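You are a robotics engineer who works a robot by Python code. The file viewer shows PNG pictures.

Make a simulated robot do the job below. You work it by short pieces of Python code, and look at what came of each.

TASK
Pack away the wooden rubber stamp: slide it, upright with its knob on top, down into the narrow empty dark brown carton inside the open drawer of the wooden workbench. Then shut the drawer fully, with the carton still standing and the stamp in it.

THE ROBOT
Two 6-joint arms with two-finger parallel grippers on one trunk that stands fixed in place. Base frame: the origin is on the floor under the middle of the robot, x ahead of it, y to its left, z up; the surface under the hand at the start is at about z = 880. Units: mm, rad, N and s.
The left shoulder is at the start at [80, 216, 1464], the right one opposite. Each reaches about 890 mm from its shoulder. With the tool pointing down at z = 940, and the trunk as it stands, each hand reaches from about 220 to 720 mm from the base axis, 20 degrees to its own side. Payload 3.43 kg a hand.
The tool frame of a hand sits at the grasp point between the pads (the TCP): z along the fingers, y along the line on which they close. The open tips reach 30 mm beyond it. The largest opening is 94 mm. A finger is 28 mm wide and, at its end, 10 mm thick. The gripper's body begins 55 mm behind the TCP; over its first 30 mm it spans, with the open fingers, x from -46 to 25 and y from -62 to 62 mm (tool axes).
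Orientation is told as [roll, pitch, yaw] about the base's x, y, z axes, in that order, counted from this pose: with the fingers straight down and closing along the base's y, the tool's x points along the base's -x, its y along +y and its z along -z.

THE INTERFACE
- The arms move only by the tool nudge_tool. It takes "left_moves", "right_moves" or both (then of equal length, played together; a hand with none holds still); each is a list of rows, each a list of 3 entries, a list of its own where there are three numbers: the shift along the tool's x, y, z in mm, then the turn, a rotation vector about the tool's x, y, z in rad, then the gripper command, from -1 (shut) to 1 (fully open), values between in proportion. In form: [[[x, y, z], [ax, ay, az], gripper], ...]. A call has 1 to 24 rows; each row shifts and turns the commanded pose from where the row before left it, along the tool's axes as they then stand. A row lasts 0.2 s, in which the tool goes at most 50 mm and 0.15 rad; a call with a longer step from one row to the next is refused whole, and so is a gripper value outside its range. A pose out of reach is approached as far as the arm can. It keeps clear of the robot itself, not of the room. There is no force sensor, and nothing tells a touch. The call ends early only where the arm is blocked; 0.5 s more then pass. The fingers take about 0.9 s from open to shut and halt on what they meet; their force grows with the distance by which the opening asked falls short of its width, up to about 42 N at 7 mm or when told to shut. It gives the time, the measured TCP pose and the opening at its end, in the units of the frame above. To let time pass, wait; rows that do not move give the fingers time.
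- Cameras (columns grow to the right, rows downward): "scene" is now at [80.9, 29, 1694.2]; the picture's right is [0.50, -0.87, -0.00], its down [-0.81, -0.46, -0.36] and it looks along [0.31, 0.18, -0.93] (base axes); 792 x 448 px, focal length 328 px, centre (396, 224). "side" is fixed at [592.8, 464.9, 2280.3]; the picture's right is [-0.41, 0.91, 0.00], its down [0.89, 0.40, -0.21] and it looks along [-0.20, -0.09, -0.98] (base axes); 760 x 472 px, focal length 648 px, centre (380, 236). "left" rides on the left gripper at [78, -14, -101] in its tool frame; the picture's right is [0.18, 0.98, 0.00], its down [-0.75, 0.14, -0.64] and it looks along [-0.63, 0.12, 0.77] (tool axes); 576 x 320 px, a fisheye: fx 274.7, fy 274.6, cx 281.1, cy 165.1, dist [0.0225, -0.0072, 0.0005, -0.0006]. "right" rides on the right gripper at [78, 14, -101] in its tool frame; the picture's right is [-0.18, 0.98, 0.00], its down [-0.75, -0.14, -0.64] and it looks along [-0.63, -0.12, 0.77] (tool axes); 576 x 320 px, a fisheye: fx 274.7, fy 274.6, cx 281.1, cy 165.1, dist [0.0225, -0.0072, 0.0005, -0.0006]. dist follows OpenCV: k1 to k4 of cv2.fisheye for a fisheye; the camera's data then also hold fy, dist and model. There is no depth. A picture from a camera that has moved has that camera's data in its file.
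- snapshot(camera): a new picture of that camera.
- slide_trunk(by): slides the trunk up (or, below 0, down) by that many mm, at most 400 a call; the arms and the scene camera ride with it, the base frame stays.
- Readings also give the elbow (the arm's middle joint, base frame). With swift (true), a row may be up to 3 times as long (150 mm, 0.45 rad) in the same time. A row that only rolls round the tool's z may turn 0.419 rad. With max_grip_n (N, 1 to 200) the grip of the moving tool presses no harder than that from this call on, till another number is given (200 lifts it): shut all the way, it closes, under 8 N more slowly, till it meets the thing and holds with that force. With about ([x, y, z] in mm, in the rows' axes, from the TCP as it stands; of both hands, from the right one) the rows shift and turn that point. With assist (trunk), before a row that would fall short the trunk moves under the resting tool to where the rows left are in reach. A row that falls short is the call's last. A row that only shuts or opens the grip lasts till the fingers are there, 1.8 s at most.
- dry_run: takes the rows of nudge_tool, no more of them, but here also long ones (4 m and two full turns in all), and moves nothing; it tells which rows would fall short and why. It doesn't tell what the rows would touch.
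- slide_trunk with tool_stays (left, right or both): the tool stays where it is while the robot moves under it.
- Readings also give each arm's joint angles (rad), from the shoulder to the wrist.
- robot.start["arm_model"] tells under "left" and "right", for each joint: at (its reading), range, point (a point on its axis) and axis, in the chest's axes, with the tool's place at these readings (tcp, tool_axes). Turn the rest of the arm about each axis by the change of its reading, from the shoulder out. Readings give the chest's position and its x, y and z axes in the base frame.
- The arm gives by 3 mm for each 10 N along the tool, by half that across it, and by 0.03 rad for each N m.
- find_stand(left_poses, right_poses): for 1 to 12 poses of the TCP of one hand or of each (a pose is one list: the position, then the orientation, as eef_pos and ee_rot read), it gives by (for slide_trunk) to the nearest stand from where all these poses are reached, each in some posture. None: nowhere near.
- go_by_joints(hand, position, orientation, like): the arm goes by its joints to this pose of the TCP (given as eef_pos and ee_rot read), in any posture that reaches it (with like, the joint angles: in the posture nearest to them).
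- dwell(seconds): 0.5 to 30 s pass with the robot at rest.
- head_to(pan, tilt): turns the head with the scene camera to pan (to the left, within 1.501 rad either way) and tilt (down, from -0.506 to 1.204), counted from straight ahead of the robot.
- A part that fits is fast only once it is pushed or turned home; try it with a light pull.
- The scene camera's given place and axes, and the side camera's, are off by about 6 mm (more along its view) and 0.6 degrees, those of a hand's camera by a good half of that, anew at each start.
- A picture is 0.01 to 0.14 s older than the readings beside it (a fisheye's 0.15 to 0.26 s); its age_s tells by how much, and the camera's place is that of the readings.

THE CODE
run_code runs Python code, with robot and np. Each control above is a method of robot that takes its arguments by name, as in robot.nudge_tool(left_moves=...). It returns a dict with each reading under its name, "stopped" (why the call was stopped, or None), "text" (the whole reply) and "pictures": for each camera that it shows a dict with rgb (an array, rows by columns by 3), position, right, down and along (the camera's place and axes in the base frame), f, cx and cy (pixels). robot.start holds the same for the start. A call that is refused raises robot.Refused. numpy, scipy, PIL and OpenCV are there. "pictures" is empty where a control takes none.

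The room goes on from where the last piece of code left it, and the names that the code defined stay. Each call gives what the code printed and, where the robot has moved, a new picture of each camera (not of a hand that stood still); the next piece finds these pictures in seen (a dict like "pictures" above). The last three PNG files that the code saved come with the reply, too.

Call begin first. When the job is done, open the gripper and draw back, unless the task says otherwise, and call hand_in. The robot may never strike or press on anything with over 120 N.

Request:
begin()

```text
The code runs in /workdir/runs/start0.
time: 0.0
left_eef_pos: [684.1, 215.8, 1152.7]
left_ee_rot: [0.0, 0.0, 0.001]
left_finger_gap: 93.7
left_joint angles: [0.0, 0.866, 0.0, 1.145, 0.0, -2.011, 0.0]
left_elbow: [379.9, 211.8, 1257.5]
right_eef_pos: [627.3, 117.0, 1192.3]
right_ee_rot: [0.001, -0.001, 0.002]
right_finger_gap: 94.0
right_joint angles: [-0.546, 1.042, 0.0, 0.915, 0.0, -1.957, 0.546]
right_elbow: [364.9, -42.4, 1310.3]
trunk travel left (down, up): [-795.0, 45.0]
chest position: [0.6, -0.7, 1463.5]
chest axes: [[1.0, 0.0, -0.0004], [0.0, 1.0, -0.0001], [0.0004, 0.0001, 1.0]]
head pan, tilt: [0.52, 1.201]
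at 0 s; pictures: scene, right, left, side
```

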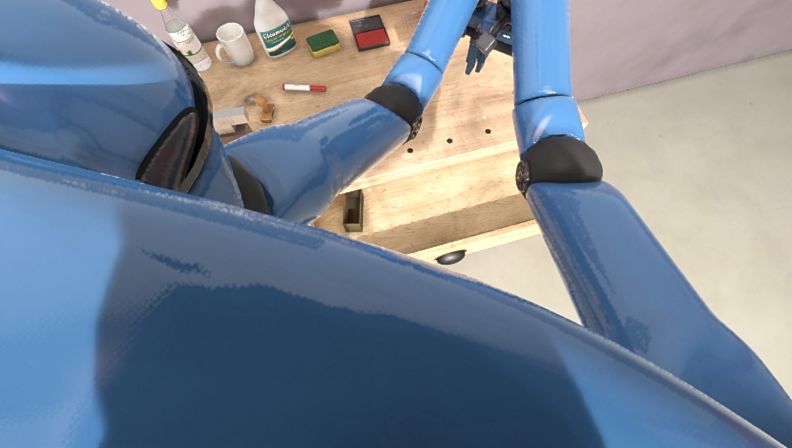

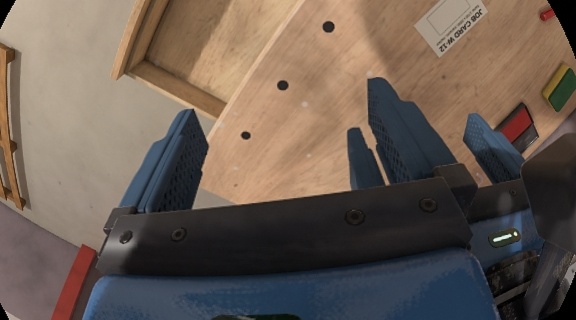

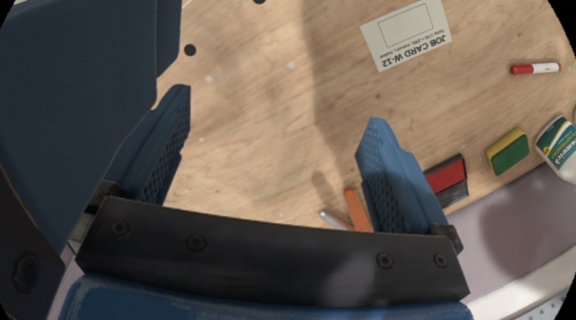

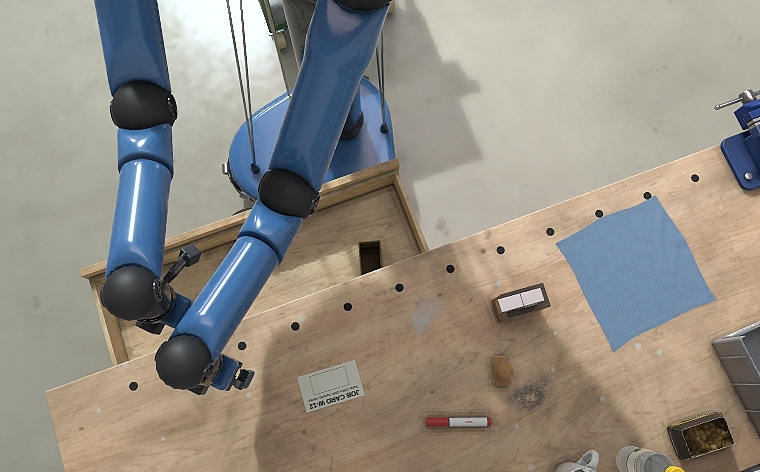

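```python
import numpy as np, cv2
from PIL import Image
S=robot.start
print(S.keys())
for k,v in S['pictures'].items():
    print(k,{a:(b if a!='rgb' else b.shape) for a,b in v.items()})
print(S['arm_model'])
def crop(p,box,s,name):
    im=Image.fromarray(p['rgb']).crop(box)
    im=im.resize((int(im.width*s),int(im.height*s)),Image.BICUBIC); im.save(name)
crop(S['pictures']['side'],(320,200,600,440),4,'a.png')
crop(S['pictures']['scene'],(190,50,450,280),4,'b.png')
```

```text
dict_keys(['stopped', 'text', 'time', 'left_eef_pos', 'left_ee_rot', 'left_finger_gap', 'left_joint angles', 'left_elbow', 'right_eef_pos', 'right_ee_rot', 'right_finger_gap', 'right_joint angles', 'right_elbow', 'trunk travel left (down, up)', 'chest position', 'chest axes', 'head pan, tilt', 'pictures', 'arm_model'])
scene {'position': array([  80.9,   29. , 1694.2]), 'right': array([ 4.974e-01, -8.675e-01, -1.000e-04]), 'down': array([-0.8087, -0.4636, -0.362 ]), 'along': array([ 0.314 ,  0.1802, -0.9322]), 'f': 328.0, 'cx': 396.0, 'cy': 224.0, 'age_s': 0.025, 'rgb': (448, 792, 3)}
right {'position': array([ 549.7,  132.1, 1293.1]), 'right': array([ 1.848e-01,  9.828e-01, -7.000e-04]), 'down': array([ 0.7537, -0.1413,  0.6418]), 'along': array([ 0.6306, -0.1191, -0.7668]), 'f': 274.7, 'cx': 281.1, 'cy': 165.1, 'fy': 274.6, 'dist': array([ 0.0225, -0.0072,  0.0005, -0.0006]), 'model': 'fisheye', 'age_s': 0.248, 'rgb': (320, 576, 3)}
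left {'position': array([ 607.3,  201.7, 1252.7]), 'right': array([-1.849e-01,  9.828e-01, -5.000e-04]), 'down': array([0.7538, 0.1421, 0.6416]), 'along': array([ 0.6306,  0.1183, -0.767 ]), 'f': 274.7, 'cx': 281.1, 'cy': 165.1, 'fy': 274.6, 'dist': array([ 0.0225, -0.0072,  0.0005, -0.0006]), 'model': 'fisheye', 'age_s': 0.231, 'rgb': (320, 576, 3)}
side {'position': array([ 592.8,  464.9, 2280.3]), 'right': array([-0.4136,  0.9105,  0.    ]), 'down': array([ 0.8892,  0.4039, -0.2148]), 'along': array([-0.1956, -0.0889, -0.9766]), 'f': 648.4, 'cx': 380.0, 'cy': 236.0, 'age_s': 0.082, 'rgb': (472, 760, 3)}
{'left': {'at': [0.0, 0.86533, 0.0, 1.14563, -0.00017, -2.0101, 0.00017], 'range': [[-1.8675, 1.8675], [-1.15192, 2.16421], [0.0, 0.0], [0.03491, 2.56563], [-2.86234, 2.86234], [-2.00713, 2.00713], [-3.00197, 3.00197]], 'point': [[79.5, 215.5, 102.1], [79.5, 215.5, 0.3], [162.3, 215.5, -70.2], [379.5, 215.5, -206.5], [487.2, 215.5, -196.6], [682.5, 215.5, -104.5], [682.6, 215.5, -174.5]], 'axis': [[-0.0004, -0.0001, 1.0], [-0.0001, -1.0, -0.0001], [0.0, 0.0, 0.0], [-0.0001, -1.0, -0.0001], [-0.9045, 0.0001, -0.4264], [0.0, -1.0, -0.0002], [-0.0013, -0.0002, 1.0]], 'slides': [False, False, False, False, False, False, False], 'tcp': [682.8, 215.5, -309.5], 'tool_axes': [[-1.0, -0.0001, -0.0013], [-0.0001, 1.0, 0.0002], [0.0013, 0.0002, -1.0]]}, 'right': {'at': [-0.54629, 1.04231, 0.0, 0.91368, 0.0, -1.95617, 0.54629], 'range': [[-1.8675, 1.8675], [-1.15192, 2.16421], [0.0, 0.0], [0.03491, 2.56563], [-2.86234, 2.86234], [-2.00713, 2.00713], [-3.00197, 3.00197]], 'point': [[79.5, -215.8, 102.1], [79.5, -215.8, 0.2], [159.7, -167.0, -54.6], [362.9, -43.4, -150.4], [455.3, 12.7, -146.5], [626.2, 116.7, -65.3], [626.2, 116.7, -135.3]], 'axis': [[0.0004, 0.0001, -1.0], [0.5196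, -0.8544, 0.0001], [0.0, 0.0, 0.0], [0.5196, -0.8544, 0.0001], [0.7917, 0.4814, 0.3762], [0.5195, -0.8544, 0.0001], [0.0003, 0.0, -1.0]], 'slides': [False, False, False, False, False, False, False], 'tcp': [626.3, 116.7, -270.3], 'tool_axes': [[-1.0, 0.0, -0.0003], [0.0, 1.0, 0.0], [0.0003, 0.0, -1.0]]}}
at 0 s; pictures: a.png, b.png
```

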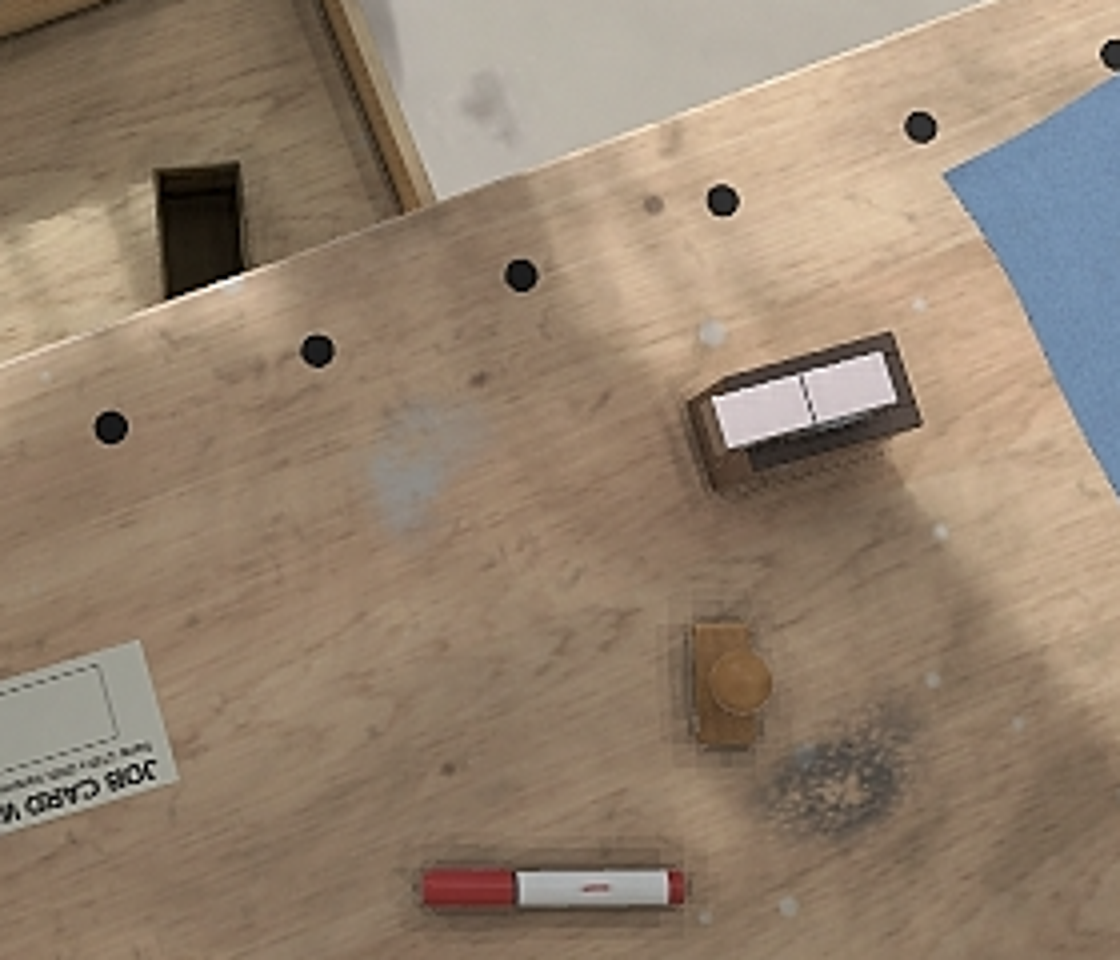

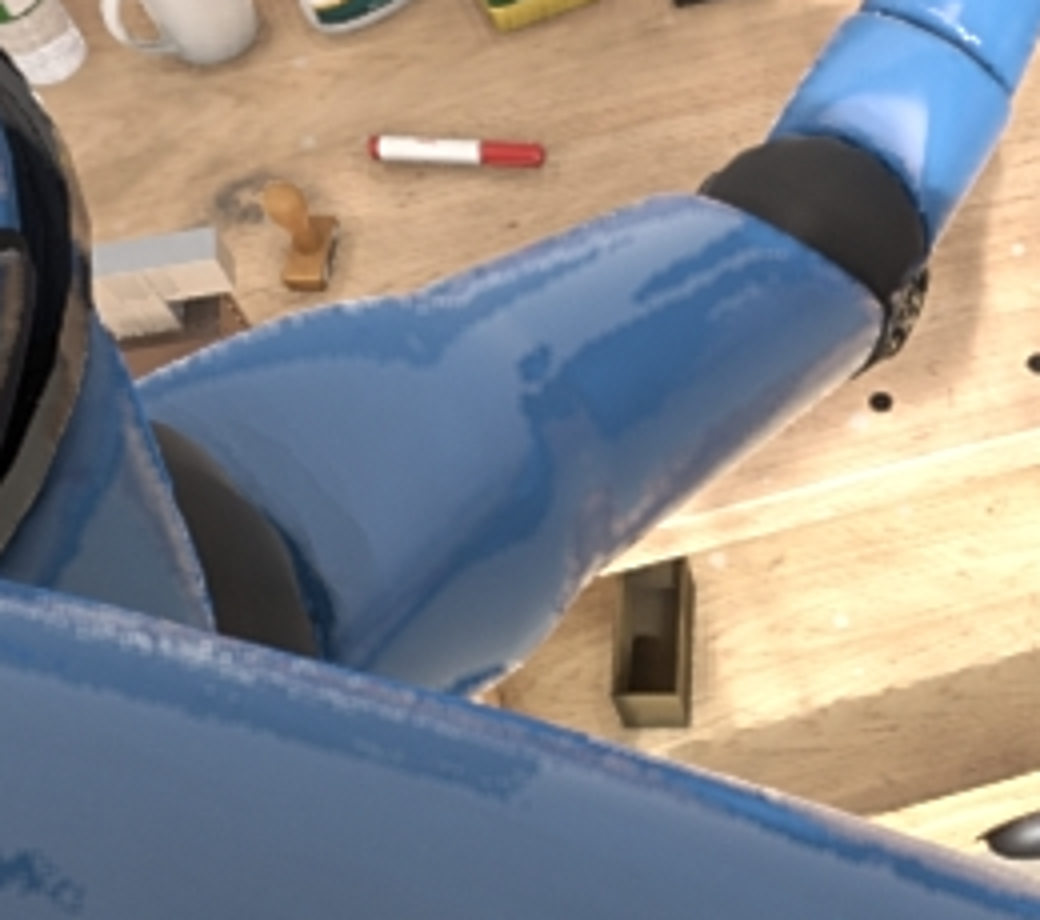

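```python
from scipy.spatial.transform import Rotation as Rot
np.set_printoptions(precision=3,suppress=True,linewidth=150)
def camR(p):
    R=np.array([p['right'],p['down'],p['along']],float).T
    u,_,vt=np.linalg.svd(R); return u@vt
def ray(p,u,v):
    fy=p.get('fy',p['f'])
    x=(u-p['cx'])/p['f']; y=(v-p['cy'])/fy
    if p.get('model')=='fisheye':
        td=np.hypot(x,y); k=p['dist']; t=td
        for _ in range(20):
            t=td/(1+k[0]*t**2+k[1]*t**4+k[2]*t**6+k[3]*t**8)
        d=np.array([x/max(td,1e-9)*np.sin(t),y/max(td,1e-9)*np.sin(t),np.cos(t)])
    else:
        d=np.array([x,y,1.]); d/=np.linalg.norm(d)
    return camR(p)@d
def onz(p,u,v,z):
    d=ray(p,u,v); o=np.array(p['position']); return o+d*(z-o[2])/d[2]
def proj(p,X):
    X=np.atleast_2d(np.array(X,float))
    c=(X-np.array(p['position']))@camR(p)
    fy=p.get('fy',p['f'])
    if p.get('model')=='fisheye':
        r=np.hypot(c[:,0],c[:,1]); t=np.arctan2(r,c[:,2]); k=p['dist']
        td=t*(1+k[0]*t**2+k[1]*t**4+k[2]*t**6+k[3]*t**8)
        s=td/np.maximum(r,1e-9)
    else: s=1/c[:,2]
    return np.stack([p['cx']+p['f']*c[:,0]*s,p['cy']+fy*c[:,1]*s],1)
def tri(obs):
    A=np.zeros((3,3)); b=np.zeros(3)
    for p,u,v in obs:
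        d=ray(p,u,v); M=np.eye(3)-np.outer(d,d); A+=M; b+=M@np.array(p['position'])
    X=np.linalg.solve(A,b)
    return X,[float(np.round(np.linalg.norm(np.cross(ray(p,u,v),X-np.array(p['position']))),1)) for p,u,v in obs]
R0=np.diag([-1.,1,-1])
def rpy2R(r): return Rot.from_euler('xyz',r).as_matrix()@R0
def R2rpy(R): return Rot.from_matrix(R@R0.T).as_euler('xyz')
sd=S['pictures']['side']; sc=S['pictures']['scene']
print('stamp knob',tri([(sd,320+741/4,200+680/4),(sc,190+285/4,50+200/4)]))
print('pen end',tri([(sd,320+423/4,200+888/4),(sc,190+544/4,50+155/4)]))
print('carton near corner L',tri([(sd,320+240/4,200+163/4),(sc,190+614/4,50+695/4)]))
print('carton near corner R',tri([(sd,320+155/4,200+170/4),(sc,190+686/4,50+697/4)]))
for n,uv in dict(e1=(47,391),e2=(428,250),e3=(720,146)).items(): print(n,onz(sd,*uv,880))
for n,uv in dict(d1=(80,270),d2=(398,159)).items(): print(n,onz(sd,*uv,840))
print('box',onz(sd,520,300,950))
print(robot.find_stand(left_poses=[[690,660,940,0,0,0.4],[380,330,860,0,0,0.4]]))
```

```text
stamp knob (array([470.546, 689.096, 953.248]), [4.0, 4.0])
pen end (array([630.466, 588.655, 902.904]), [3.7, 3.7])
carton near corner L (array([306.524, 335.135, 800.309]), [0.3, 0.3])
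carton near corner R (array([331.248, 290.436, 797.586]), [1.0, 1.0])
e1 [ 905.25  -161.569  880.   ]
e2 [297.4   446.705 880.   ]
e3 [-199.726  956.614  880.   ]
d1 [ 654.602 -247.95   840.   ]
d2 [119.328 295.96  840.   ]
box [330.009 661.648 950.   ]
{'stopped': None, 'text': 'by: None', 'by': None, 'pictures': {}}
at 0 s; pictures: scene, side
```

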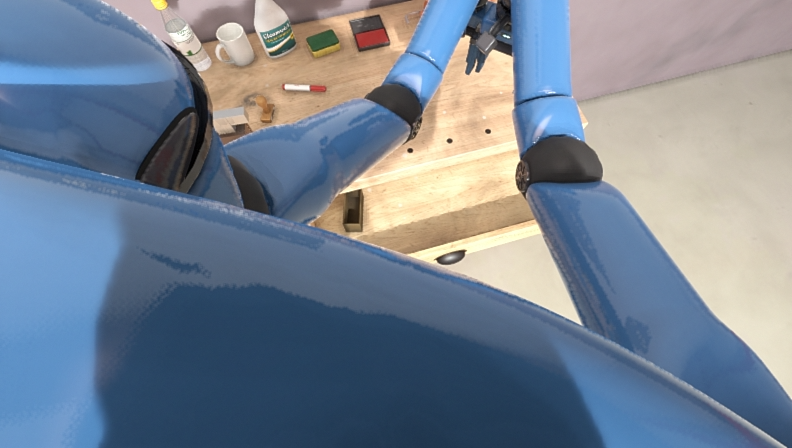

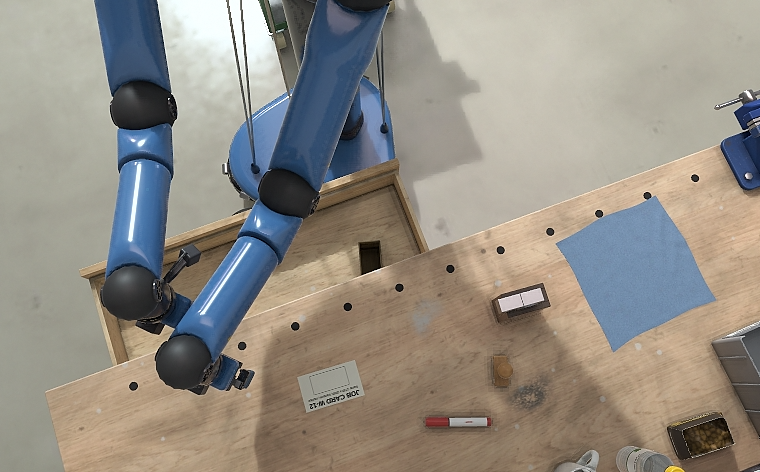

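```python
st=dict(S)
grip={'left':1.0,'right':1.0}
def upd(r):
    for k,v in r.items():
        if k not in('pictures','text'): st[k]=v
    return r
def pose(h): return np.array(st[h+'_eef_pos'],float), rpy2R(st[h+'_ee_rot'])
def mkrows(p0,R0_,p1,R1,g,step=30,astep=0.12,n=None,ease=False):
    rv=Rot.from_matrix(R0_.T@R1).as_rotvec()
    if n is None: n=max(1,int(np.ceil(max(np.linalg.norm(p1-p0)/step,np.linalg.norm(rv)/astep))))
    s=np.linspace(0,1,n+1)
    if ease: s=0.5-0.5*np.cos(np.pi*s)
    rows=[];R=R0_
    for i in range(n):
        ds=s[i+1]-s[i]
        rows.append([(R.T@((p1-p0)*ds)).tolist(),(rv*ds).tolist(),g])
        R=R@Rot.from_rotvec(rv*ds).as_matrix()
    return rows
def show(h):
    print(h,'t',st['time'],'pos',st[h+'_eef_pos'],'rot',st[h+'_ee_rot'],'gap',st[h+'_finger_gap'],'q',st[h+'_joint angles'],'elbow',st[h+'_elbow'],'chest z',st['chest position'][2],'stopped',st['stopped'])
def getR(o): 
    o=np.array(o,float); return o if o.shape==(3,3) else rpy2R(o)
def dry(h,p1,o=None,**kw):
    p0,Rr=pose(h); R1=Rr if o is None else getR(o)
    rows=mkrows(p0,Rr,np.array(p1,float),R1,grip[h],**kw)
    return robot.dry_run(**{h+'_moves':rows})['text']
def go(h,p1,o=None,step=30,astep=0.12,n=None,ease=False,**kw):
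    p0,Rr=pose(h); R1=Rr if o is None else getR(o)
    rows=mkrows(p0,Rr,np.array(p1,float),R1,grip[h],step,astep,n,ease)
    for i in range(0,len(rows),24):
        r=upd(robot.nudge_tool(**{h+'_moves':rows[i:i+24]},**kw))
        if r['stopped']: print(r['text']); break
    show(h); return r
print(dry('right',[580,-200,1192],[0,0,0]))
print(dry('left',[450,620,1080],[0,0,0.45]))
```

```text
right hand would fall short: row 1, 2, 3, 4, 5, 6, 7, 8, 9, 10, 11 (row 1: joint 5 at its end (1 is at the shoulder); short by 7.0 mm and 0.0 rad; no clear posture reaches the last pose from here; it does with the tool turned by [0.0, -0.524, 0.0] rad about the base axes; with assist the robot looks for a place from which the rows are in reach)
left hand would fall short: row 1, 2, 3, 4, 5, 6, 7, 8 (row 1: joint 5 at its end (1 is at the shoulder); short by 25.0 mm and 0.017 rad; another posture of the arm reaches the last pose; with assist the robot looks for a place from which the rows are in reach)
at 0 s; pictures: scene, side
```

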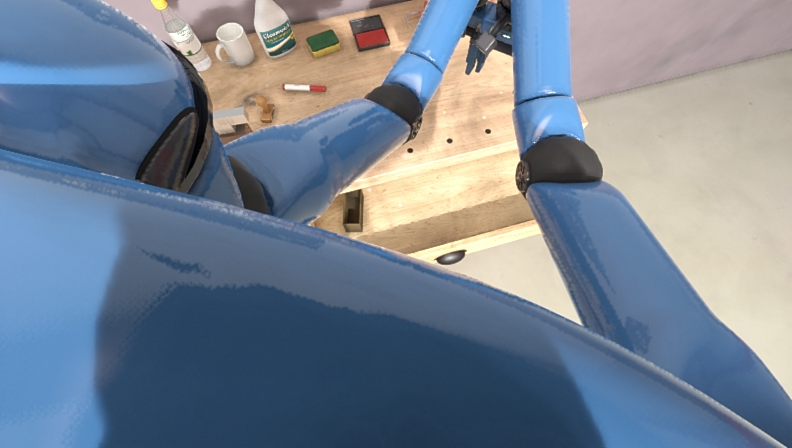

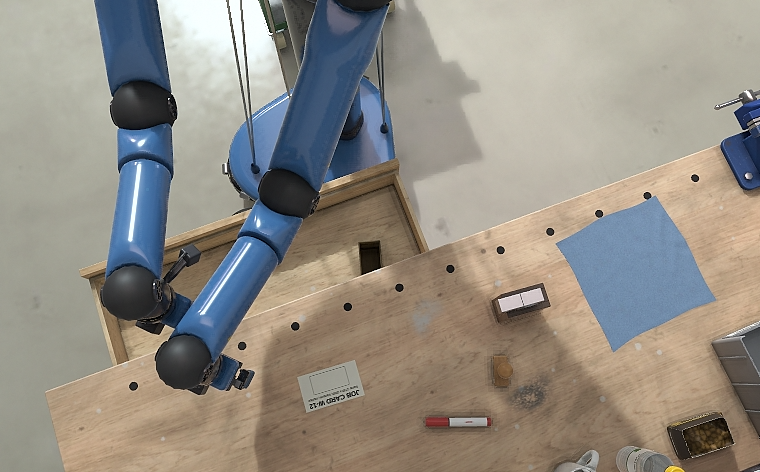

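```python
from scipy.optimize import least_squares
AM=S['arm_model']
def fk(h,q,chest=None,full=False):
    m=AM[h]; R=np.eye(3); t=np.zeros(3); pts=[]
    for i in range(7):
        a=np.array(m['axis'][i]); p=np.array(m['point'][i])
        pts.append(R@p+t)
        if np.linalg.norm(a)<.5: continue
        Ri=Rot.from_rotvec(a/np.linalg.norm(a)*(q[i]-m['at'][i])).as_matrix()
        t=R@(p-Ri@p)+t; R=R@Ri
    c=np.array(st['chest position'] if chest is None else chest)
    P=R@np.array(m['tcp'])+t+c; Rt=R@np.array(m['tool_axes']).T
    return (P,Rt,np.array(pts)+c) if full else (P,Rt)
IDX=[0,1,3,4,5,6]
def ik(h,p,o,q0=None,chest=None):
    R=getR(o); q0=np.array(st[h+'_joint angles'] if q0 is None else q0,float)
    rg=np.array(AM[h]['range'])[IDX]
    def f(x):
        q=np.zeros(7); q[IDX]=x; P,Rt=fk(h,q,chest)
        return np.r_[P-p,300*Rot.from_matrix(Rt@R.T).as_rotvec()]
    s=least_squares(f,np.clip(q0[IDX],rg[:,0]+1e-4,rg[:,1]-1e-4),bounds=(rg[:,0],rg[:,1]))
    q=np.zeros(7); q[IDX]=s.x; return q,round(float(np.linalg.norm(s.fun)),1)
for p,o in [([450,620,1080],[0,0,.45]),([470,689,940],[0,0,.45]),([335,330,820],[0,0,.45]),([335,330,1000],[0,0,.45]),([335,330,820],[0,-.4,.45]),([335,330,820],[0,0,-1.1]),([335,330,820],[0,0,2.04]),([560,480,1080],[0,0,.2])]:
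    print(p,o,ik('left',np.array(p),o))
for p,o in [([580,-200,1080],[0,0,0]),([600,-150,1100],[0,0,0]),([620,0,1120],[0,0,0])]:
    print(p,o,ik('right',np.array(p),o))
```

```text
[450, 620, 1080] [0, 0, 0.45] (array([ 0.831,  0.627,  0.   ,  1.354, -0.   , -1.982, -0.381]), 0.0)
[470, 689, 940] [0, 0, 0.45] (array([ 0.883,  0.988,  0.   ,  0.217, -0.   , -1.195, -0.433]), 6.6)
[335, 330, 820] [0, 0, 0.45] (array([ 0.425, -0.187,  0.   ,  1.634, -0.   , -1.447,  0.025]), 0.0)
[335, 330, 1000] [0, 0, 0.45] (array([ 0.425, -0.169,  0.   ,  2.183, -0.   , -2.007,  0.025]), 2.8)
[335, 330, 820] [0, -0.4, 0.45] (array([ 0.415, -0.386,  0.   ,  1.737, -0.017, -0.952,  0.043]), 0.0)
[335, 330, 820] [0, 0, -1.1] (array([ 0.425, -0.187,  0.   ,  1.634, -0.   , -1.448, -1.525]), 0.0)
[335, 330, 820] [0, 0, 2.04] (array([ 0.425, -0.187,  0.   ,  1.634, -0.   , -1.447,  1.616]), 0.0)
[560, 480, 1080] [0, 0, 0.2] (array([ 0.505,  0.626,  0.   ,  1.356, -0.   , -1.982, -0.305]), 0.0)
[580, -200, 1080] [0, 0, 0] (array([-0.033,  0.485,  0.   ,  1.557, -0.   , -2.007,  0.033]), 19.0)
[600, -150, 1100] [0, 0, 0] (array([-0.127,  0.575,  0.   ,  1.468, -0.   , -2.007,  0.127]), 20.7)
[620, 0, 1120] [0, 0, 0] (array([-0.381,  0.763,  0.   ,  1.234,  0.   , -1.997,  0.381]), 0.0)
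at 0 s; pictures: none, as the robot has not moved
```

```python
go('right',[720,-170,1150],[0,0,0])
go('left',[640,400,1090],[0,0,0.2])
go('left',[500,600,1080],[0,0,0.45])
r=go('left',[455,660,1060],[0,0,0.45])
```

```text
right t 2.9 pos [717.9, -171.1, 1151.1] rot [0.001, -0.001, 0.002] gap 94.0 q [-0.068, 1.002, 0.0, 0.862, 0.0, -1.866, 0.068] elbow [405.4, -195.4, 1301.2] chest z 1463.5 stopped None
left t 5.0 pos [641.5, 399.0, 1090.4] rot [0.002, 0.001, 0.198] gap 93.7 q [0.316, 0.761, 0.0, 1.145, 0.0, -1.906, -0.117] elbow [341.2, 299.6, 1231.1] chest z 1463.5 stopped None
left t 7.2 pos [497.2, 601.4, 1080.6] rot [-0.005, -0.004, 0.447] gap 93.7 q [0.747, 0.684, 0.0, 1.253, 0.007, -1.936, -0.298] elbow [267.9, 392.6, 1207.9] chest z 1462.5 stopped None
left t 8.3 pos [454.4, 658.1, 1057.7] rot [0.001, 0.002, 0.454] gap 93.7 q [0.867, 0.71, 0.0, 1.14, -0.003, -1.848, -0.415] elbow [251.4, 417.0, 1213.9] chest z 1463.0 stopped None
at 8 s; pictures: scene, right, left, side
```

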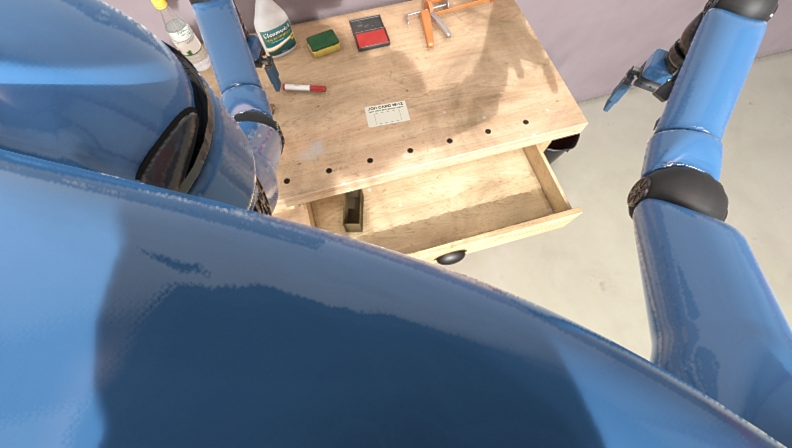

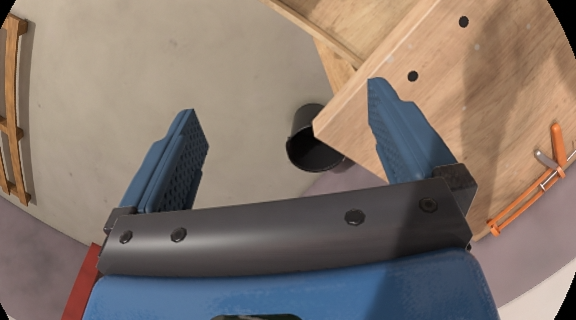

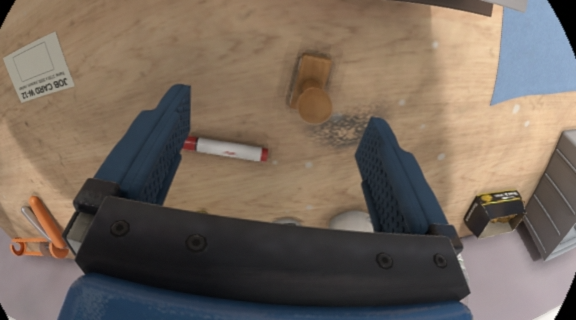

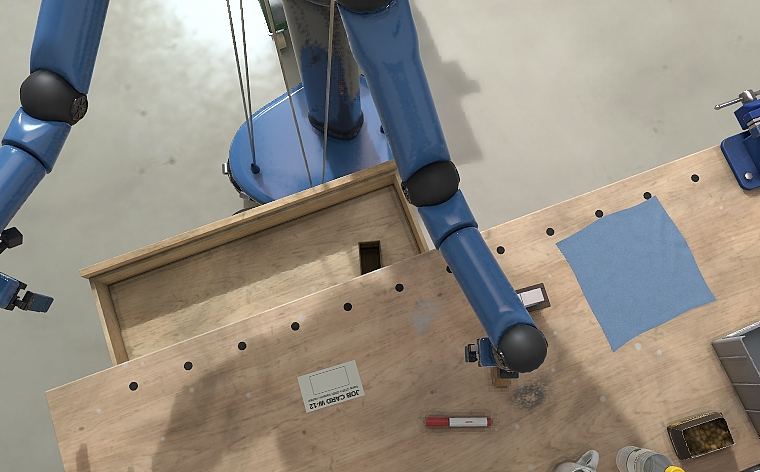

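```python
def snap(c):
    r=robot.snapshot(camera=c); return r['pictures'][c]
def rest(h,c=None):
    upd(robot.dwell(seconds=0.5)); return snap(c or h)
V={}
V['s1']=rest('left')
V['side0']=snap('side'); V['scene0']=snap('scene')
go('left',[470,689,1010],[0,0,0.45]); V['s2']=rest('left')
go('left',[520,620,1010],[0,0,0.45]); V['s3']=rest('left')
def cropc(p,X,half,s,name=None,pts=None):
    u,v=proj(p,X)[0]; x0=int(round(u))-half; y0=int(round(v))-half
    im=Image.fromarray(p['rgb']).crop((x0,y0,x0+2*half,y0+2*half)).resize((2*half*s,2*half*s),Image.BICUBIC)
    print('crop origin',x0,y0,'scale',s)
    if name: im.save(name)
    return im
for k in ['s1','s2','s3']: cropc(V[k],[470,689,915],60,7,k+'.png')
```

```text
left t 10.4 pos [471.7, 688.7, 1014.2] rot [0.002, 0.003, 0.447] gap 93.7 q [0.88, 0.853, 0.0, 0.723, -0.003, -1.578, -0.433] elbow [267.6, 445.5, 1253.2] chest z 1463.0 stopped None
left t 11.9 pos [517.8, 620.5, 1007.4] rot [0.001, -0.003, 0.456] gap 93.7 q [0.747, 0.763, 0.0, 0.878, 0.002, -1.637, -0.291] elbow [285.2, 405.7, 1226.4] chest z 1463.0 stopped None
crop origin 238 28 scale 7
crop origin 222 15 scale 7
crop origin 327 24 scale 7
at 12 s; pictures: scene, left, side, s1.png, s2.png, s3.png
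```

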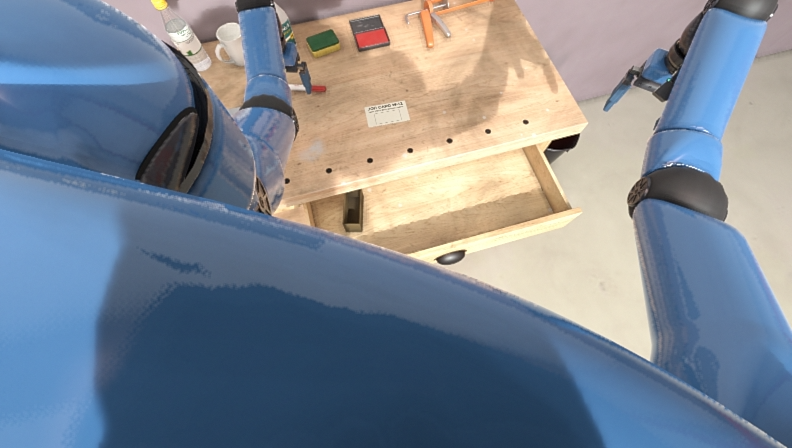

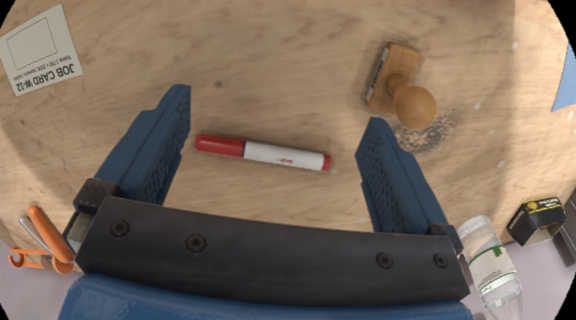

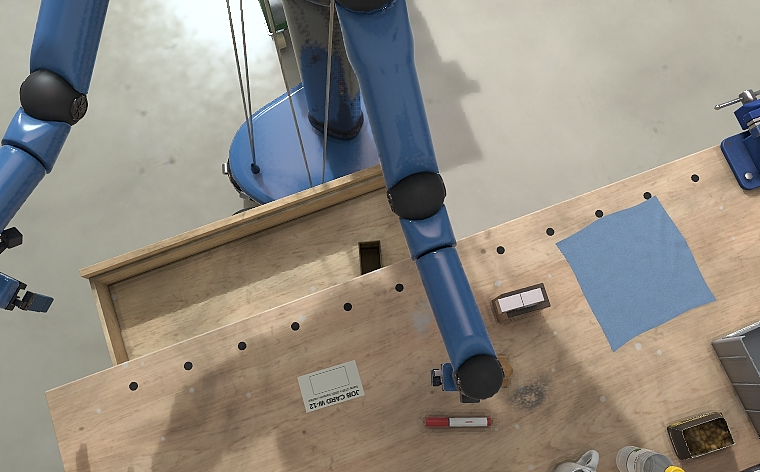

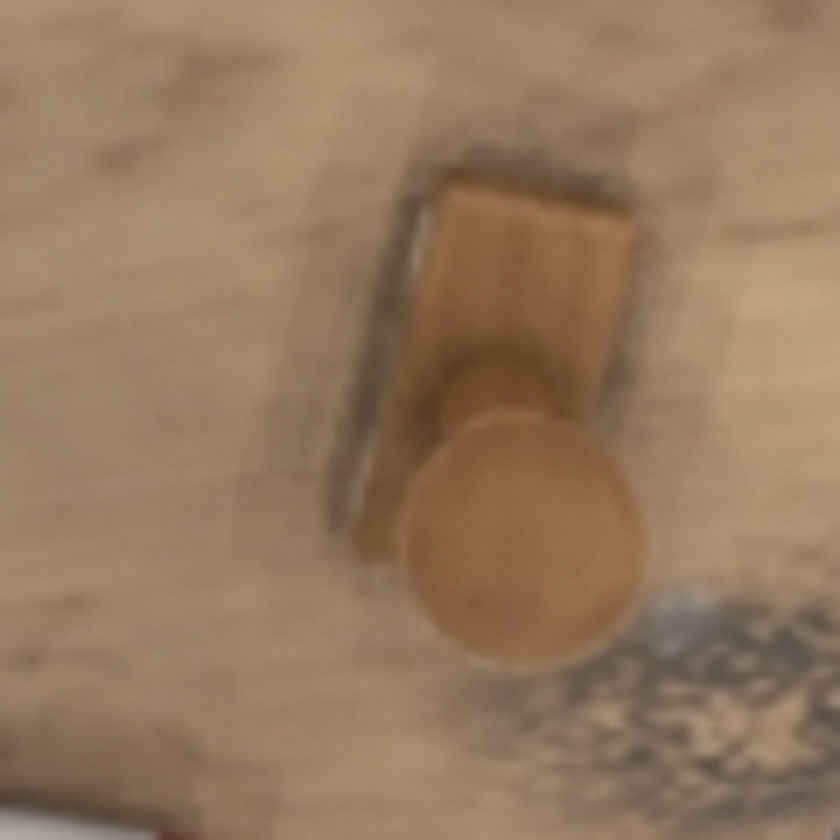

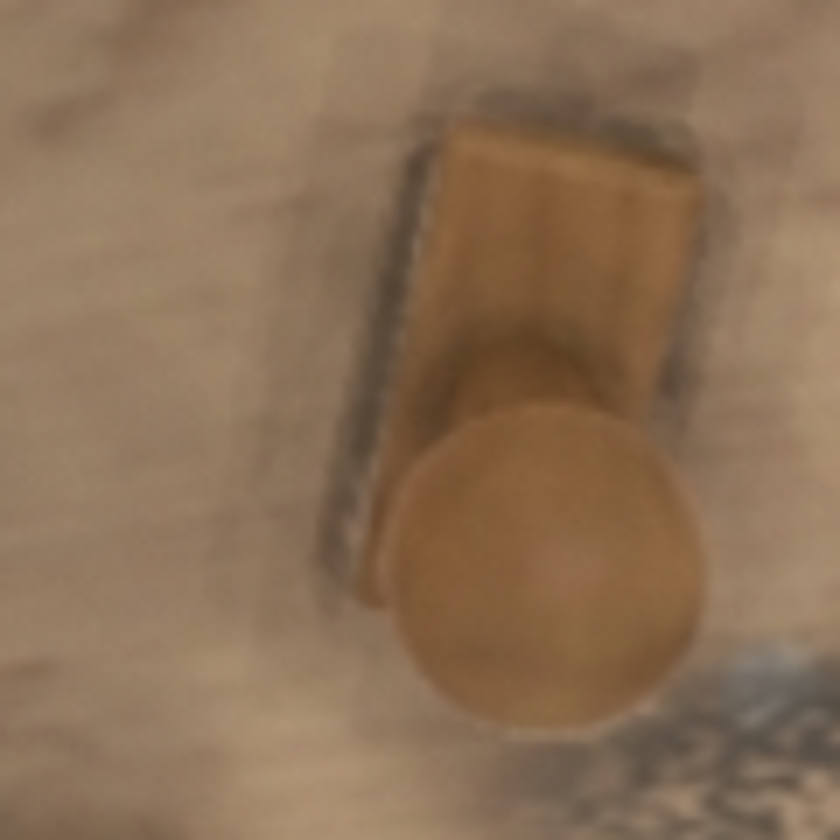

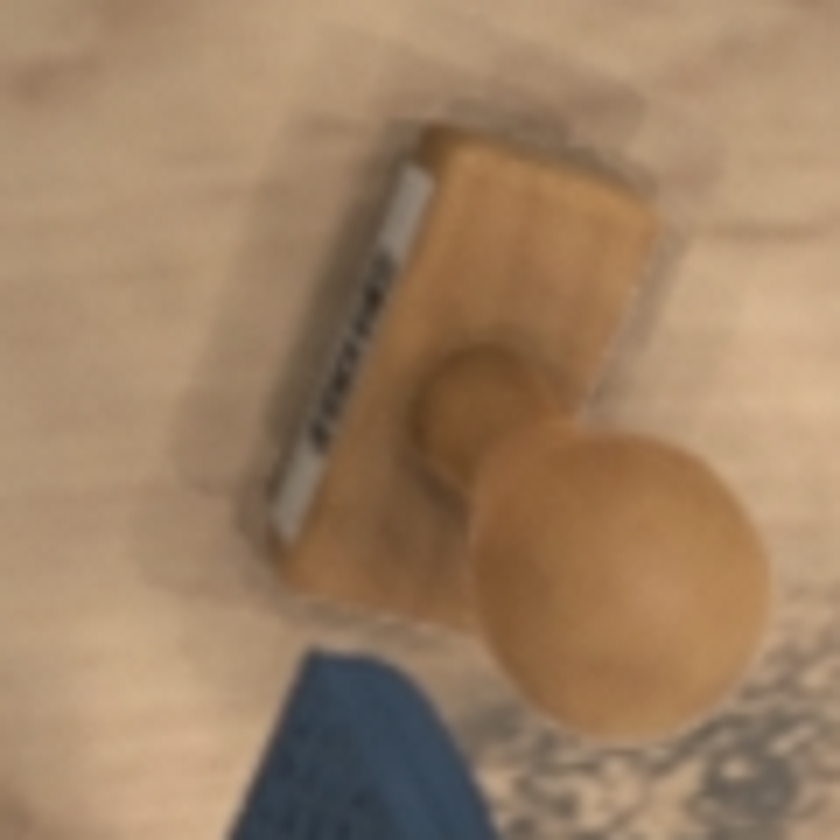

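```python
def px(o,s,U,Vv): return (o[0]+U/s,o[1]+Vv/s)
o1,o2,o3=(238,28),(222,15),(327,24)
def T(*a): return tri([(V[k],*px(o,7,*uv)) for k,o,uv in zip(['s1','s2','s3'],[o1,o2,o3],a) if uv])
print('knob',T((526,540),(547,570),(622,587)))
print('top near right',T((445,192),(455,142),(458,150)))
print('top near left',T((636,226),(700,185),(657,218)))
print('top far right',T((368,558),(368,604),(298,592)))
go('left',[410,380,1000],[0,0,0.45]); V['c1']=rest('left')
go('left',[370,345,940],[0,0,0.45]); V['c2']=rest('left')
go('left',[400,270,940],[0,0,0.45]); V['c3']=rest('left')
for k in ['c1','c2','c3']: cropc(V[k],[340,330,780],75,6,k+'.png')
```

```text
knob (array([464.922, 699.811, 947.579]), [0.8, 0.6, 0.3])
top near right (array([444.973, 675.267, 901.777]), [0.9, 1.0, 0.3])
top near left (array([432.693, 699.382, 901.931]), [1.3, 0.8, 0.4])
top far right (array([496.798, 701.276, 902.379]), [0.5, 0.1, 0.4])
left t 15.1 pos [411.4, 383.2, 1001.9] rot [0.0, 0.0, 0.448] gap 93.7 q [0.466, 0.086, 0.0, 1.925, 0.0, -2.011, -0.019] elbow [143.1, 245.3, 1105.9] chest z 1463.1 stopped None
left t 17.3 pos [370.9, 344.0, 940.1] rot [0.0, 0.0, 0.448] gap 93.7 q [0.419, -0.099, 0.0, 1.93, 0.0, -1.833, 0.03] elbow [80.4, 215.1, 1099.1] chest z 1463.1 stopped None
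left t 18.8 pos [397.4, 269.4, 939.9] rot [0.003, 0.0, 0.45] gap 93.7 q [0.168, -0.087, 0.0, 1.913, -0.003, -1.827, 0.279] elbow [87.2, 219.5, 1096.9] chest z 1463.2 stopped None
crop origin 207 -113 scale 6
crop origin 213 -54 scale 6
crop origin 292 -29 scale 6
at 19 s; pictures: scene, left, side, c1.png, c2.png, c3.png
```

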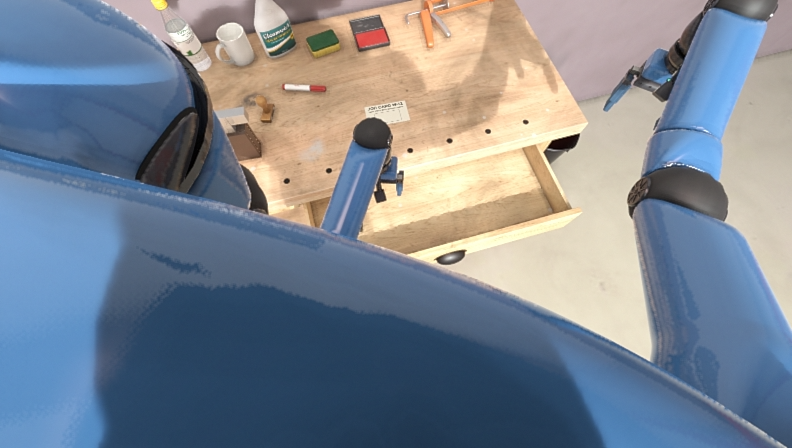

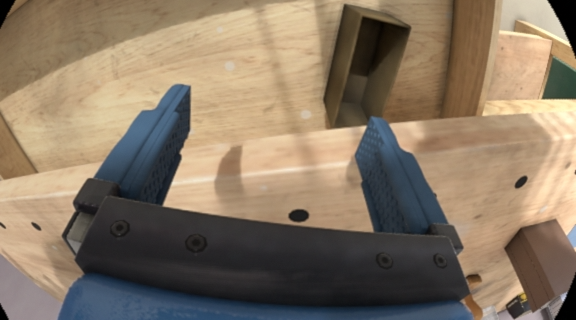

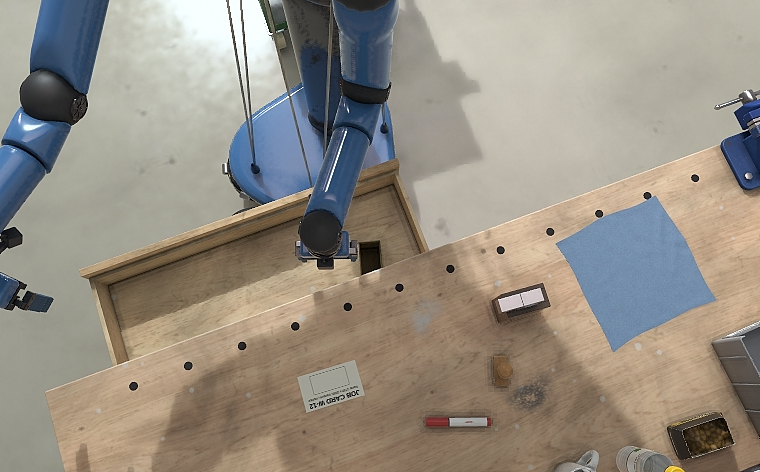

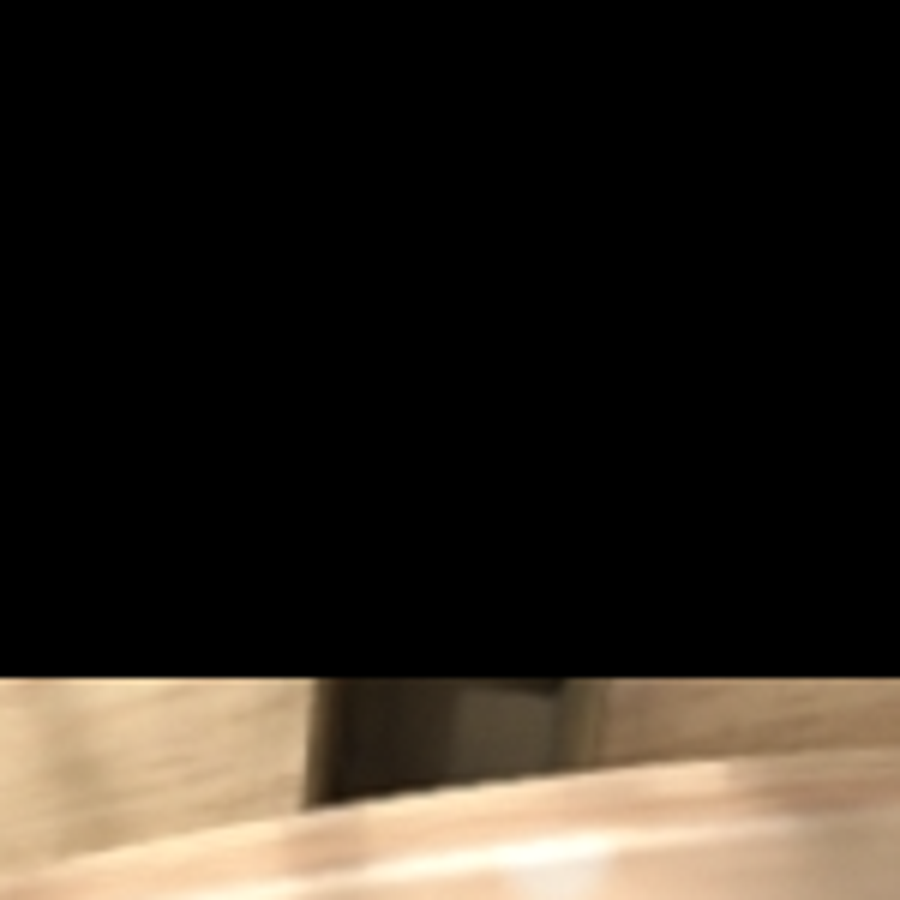

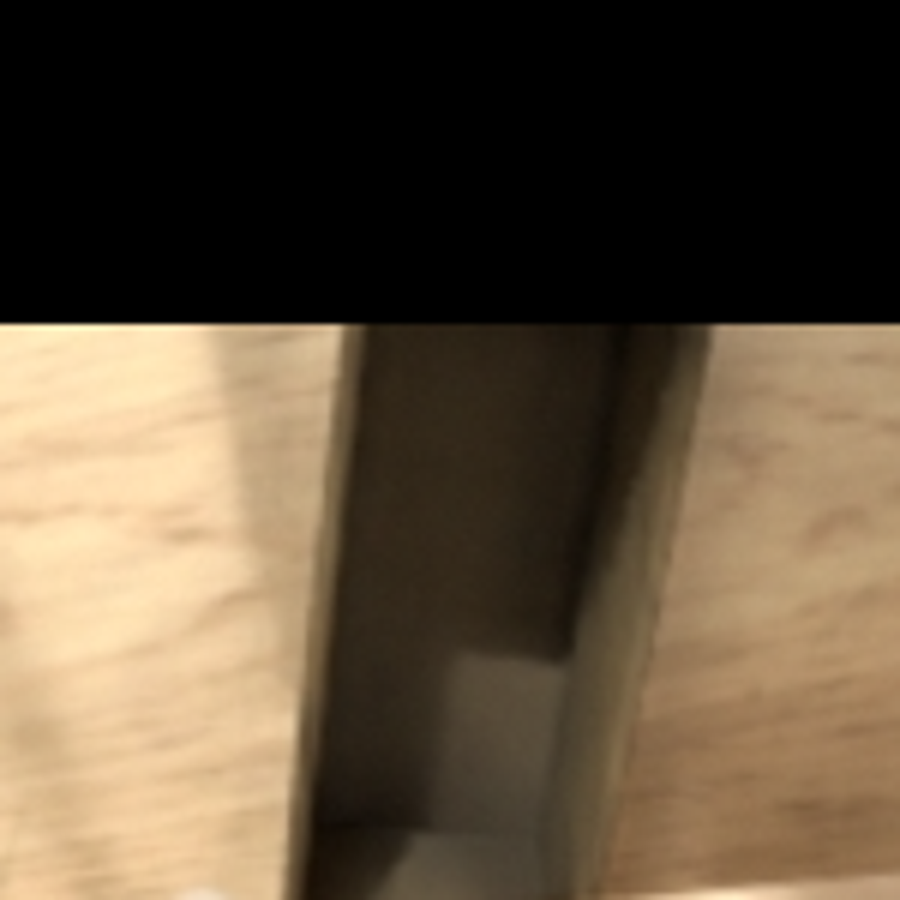

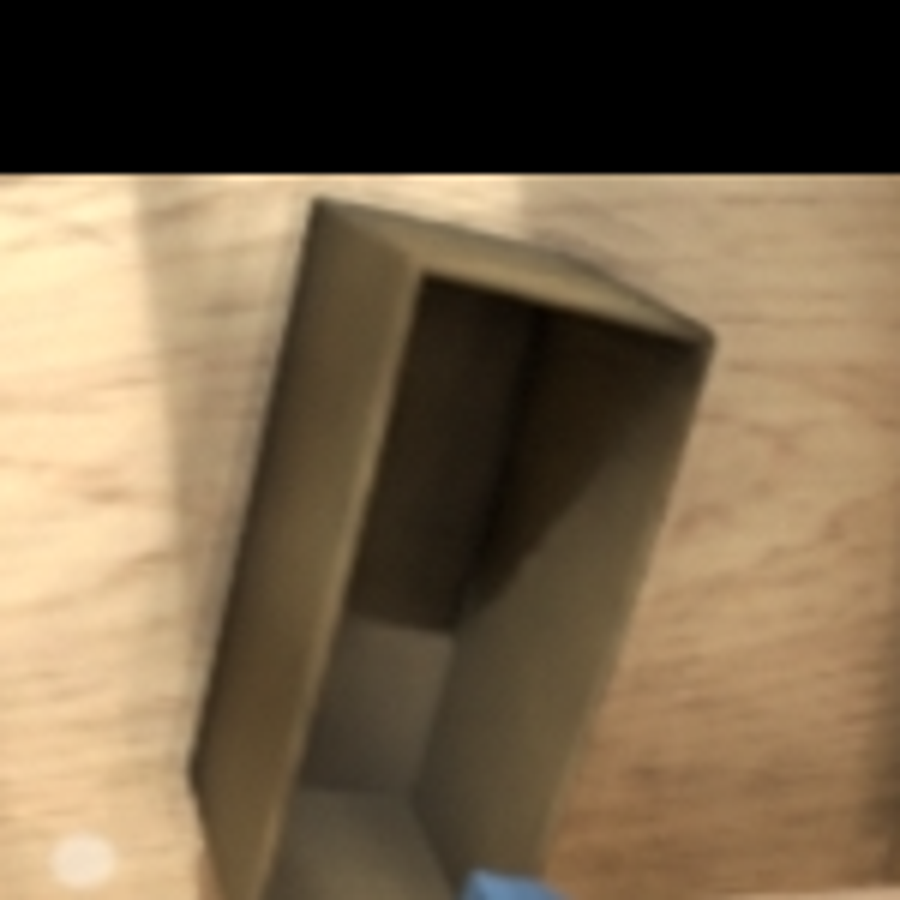

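```python
for p in ([300,300,920],[330,235,920],[280,340,930]): print(ik('left',np.array(p),[0,0,.45]))
go('left',[330,235,920],[0,0,0.45]); V['c4']=rest('left')
go('left',[295,305,920],[0,0,0.45]); V['c5']=rest('left')
go('left',[265,355,930],[0,0,0.45]); V['c6']=rest('left')
for k in ['c4','c5','c6']: cropc(V[k],[355,335,780],75,6,k+'.png')
```

```text
(array([ 0.368, -0.332,  0.   ,  2.069, -0.   , -1.738,  0.083]), 0.0)
(array([ 0.079, -0.289,  0.   ,  2.036,  0.   , -1.748,  0.371]), 0.0)
(array([ 0.557, -0.33 ,  0.   ,  2.099, -0.   , -1.769, -0.107]), 0.0)
left t 20.2 pos [332.1, 232.7, 920.4] rot [0.003, -0.004, 0.457] gap 93.7 q [0.066, -0.288, 0.0, 2.035, -0.002, -1.744, 0.389] elbow [14.5, 209.6, 1105.9] chest z 1462.0 stopped None
left t 21.8 pos [294.6, 309.2, 917.9] rot [-0.004, 0.004, 0.446] gap 93.7 q [0.417, -0.342, 0.0, 2.068, 0.003, -1.73, 0.03] elbow [0.5, 179.4, 1109.9] chest z 1463.8 stopped None
left t 22.8 pos [286.5, 318.7, 919.0] rot [0.0, 0.002, 0.446] gap 93.7 q [0.468, -0.347, 0.0, 2.079, 0.002, -1.733, -0.021] elbow [1.2, 176.1, 1111.6] chest z 1463.8 stopped None
crop origin 270 59 scale 6
crop origin 190 47 scale 6
crop origin 179 48 scale 6
at 23 s; pictures: scene, left, side, c4.png, c5.png, c6.png
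```

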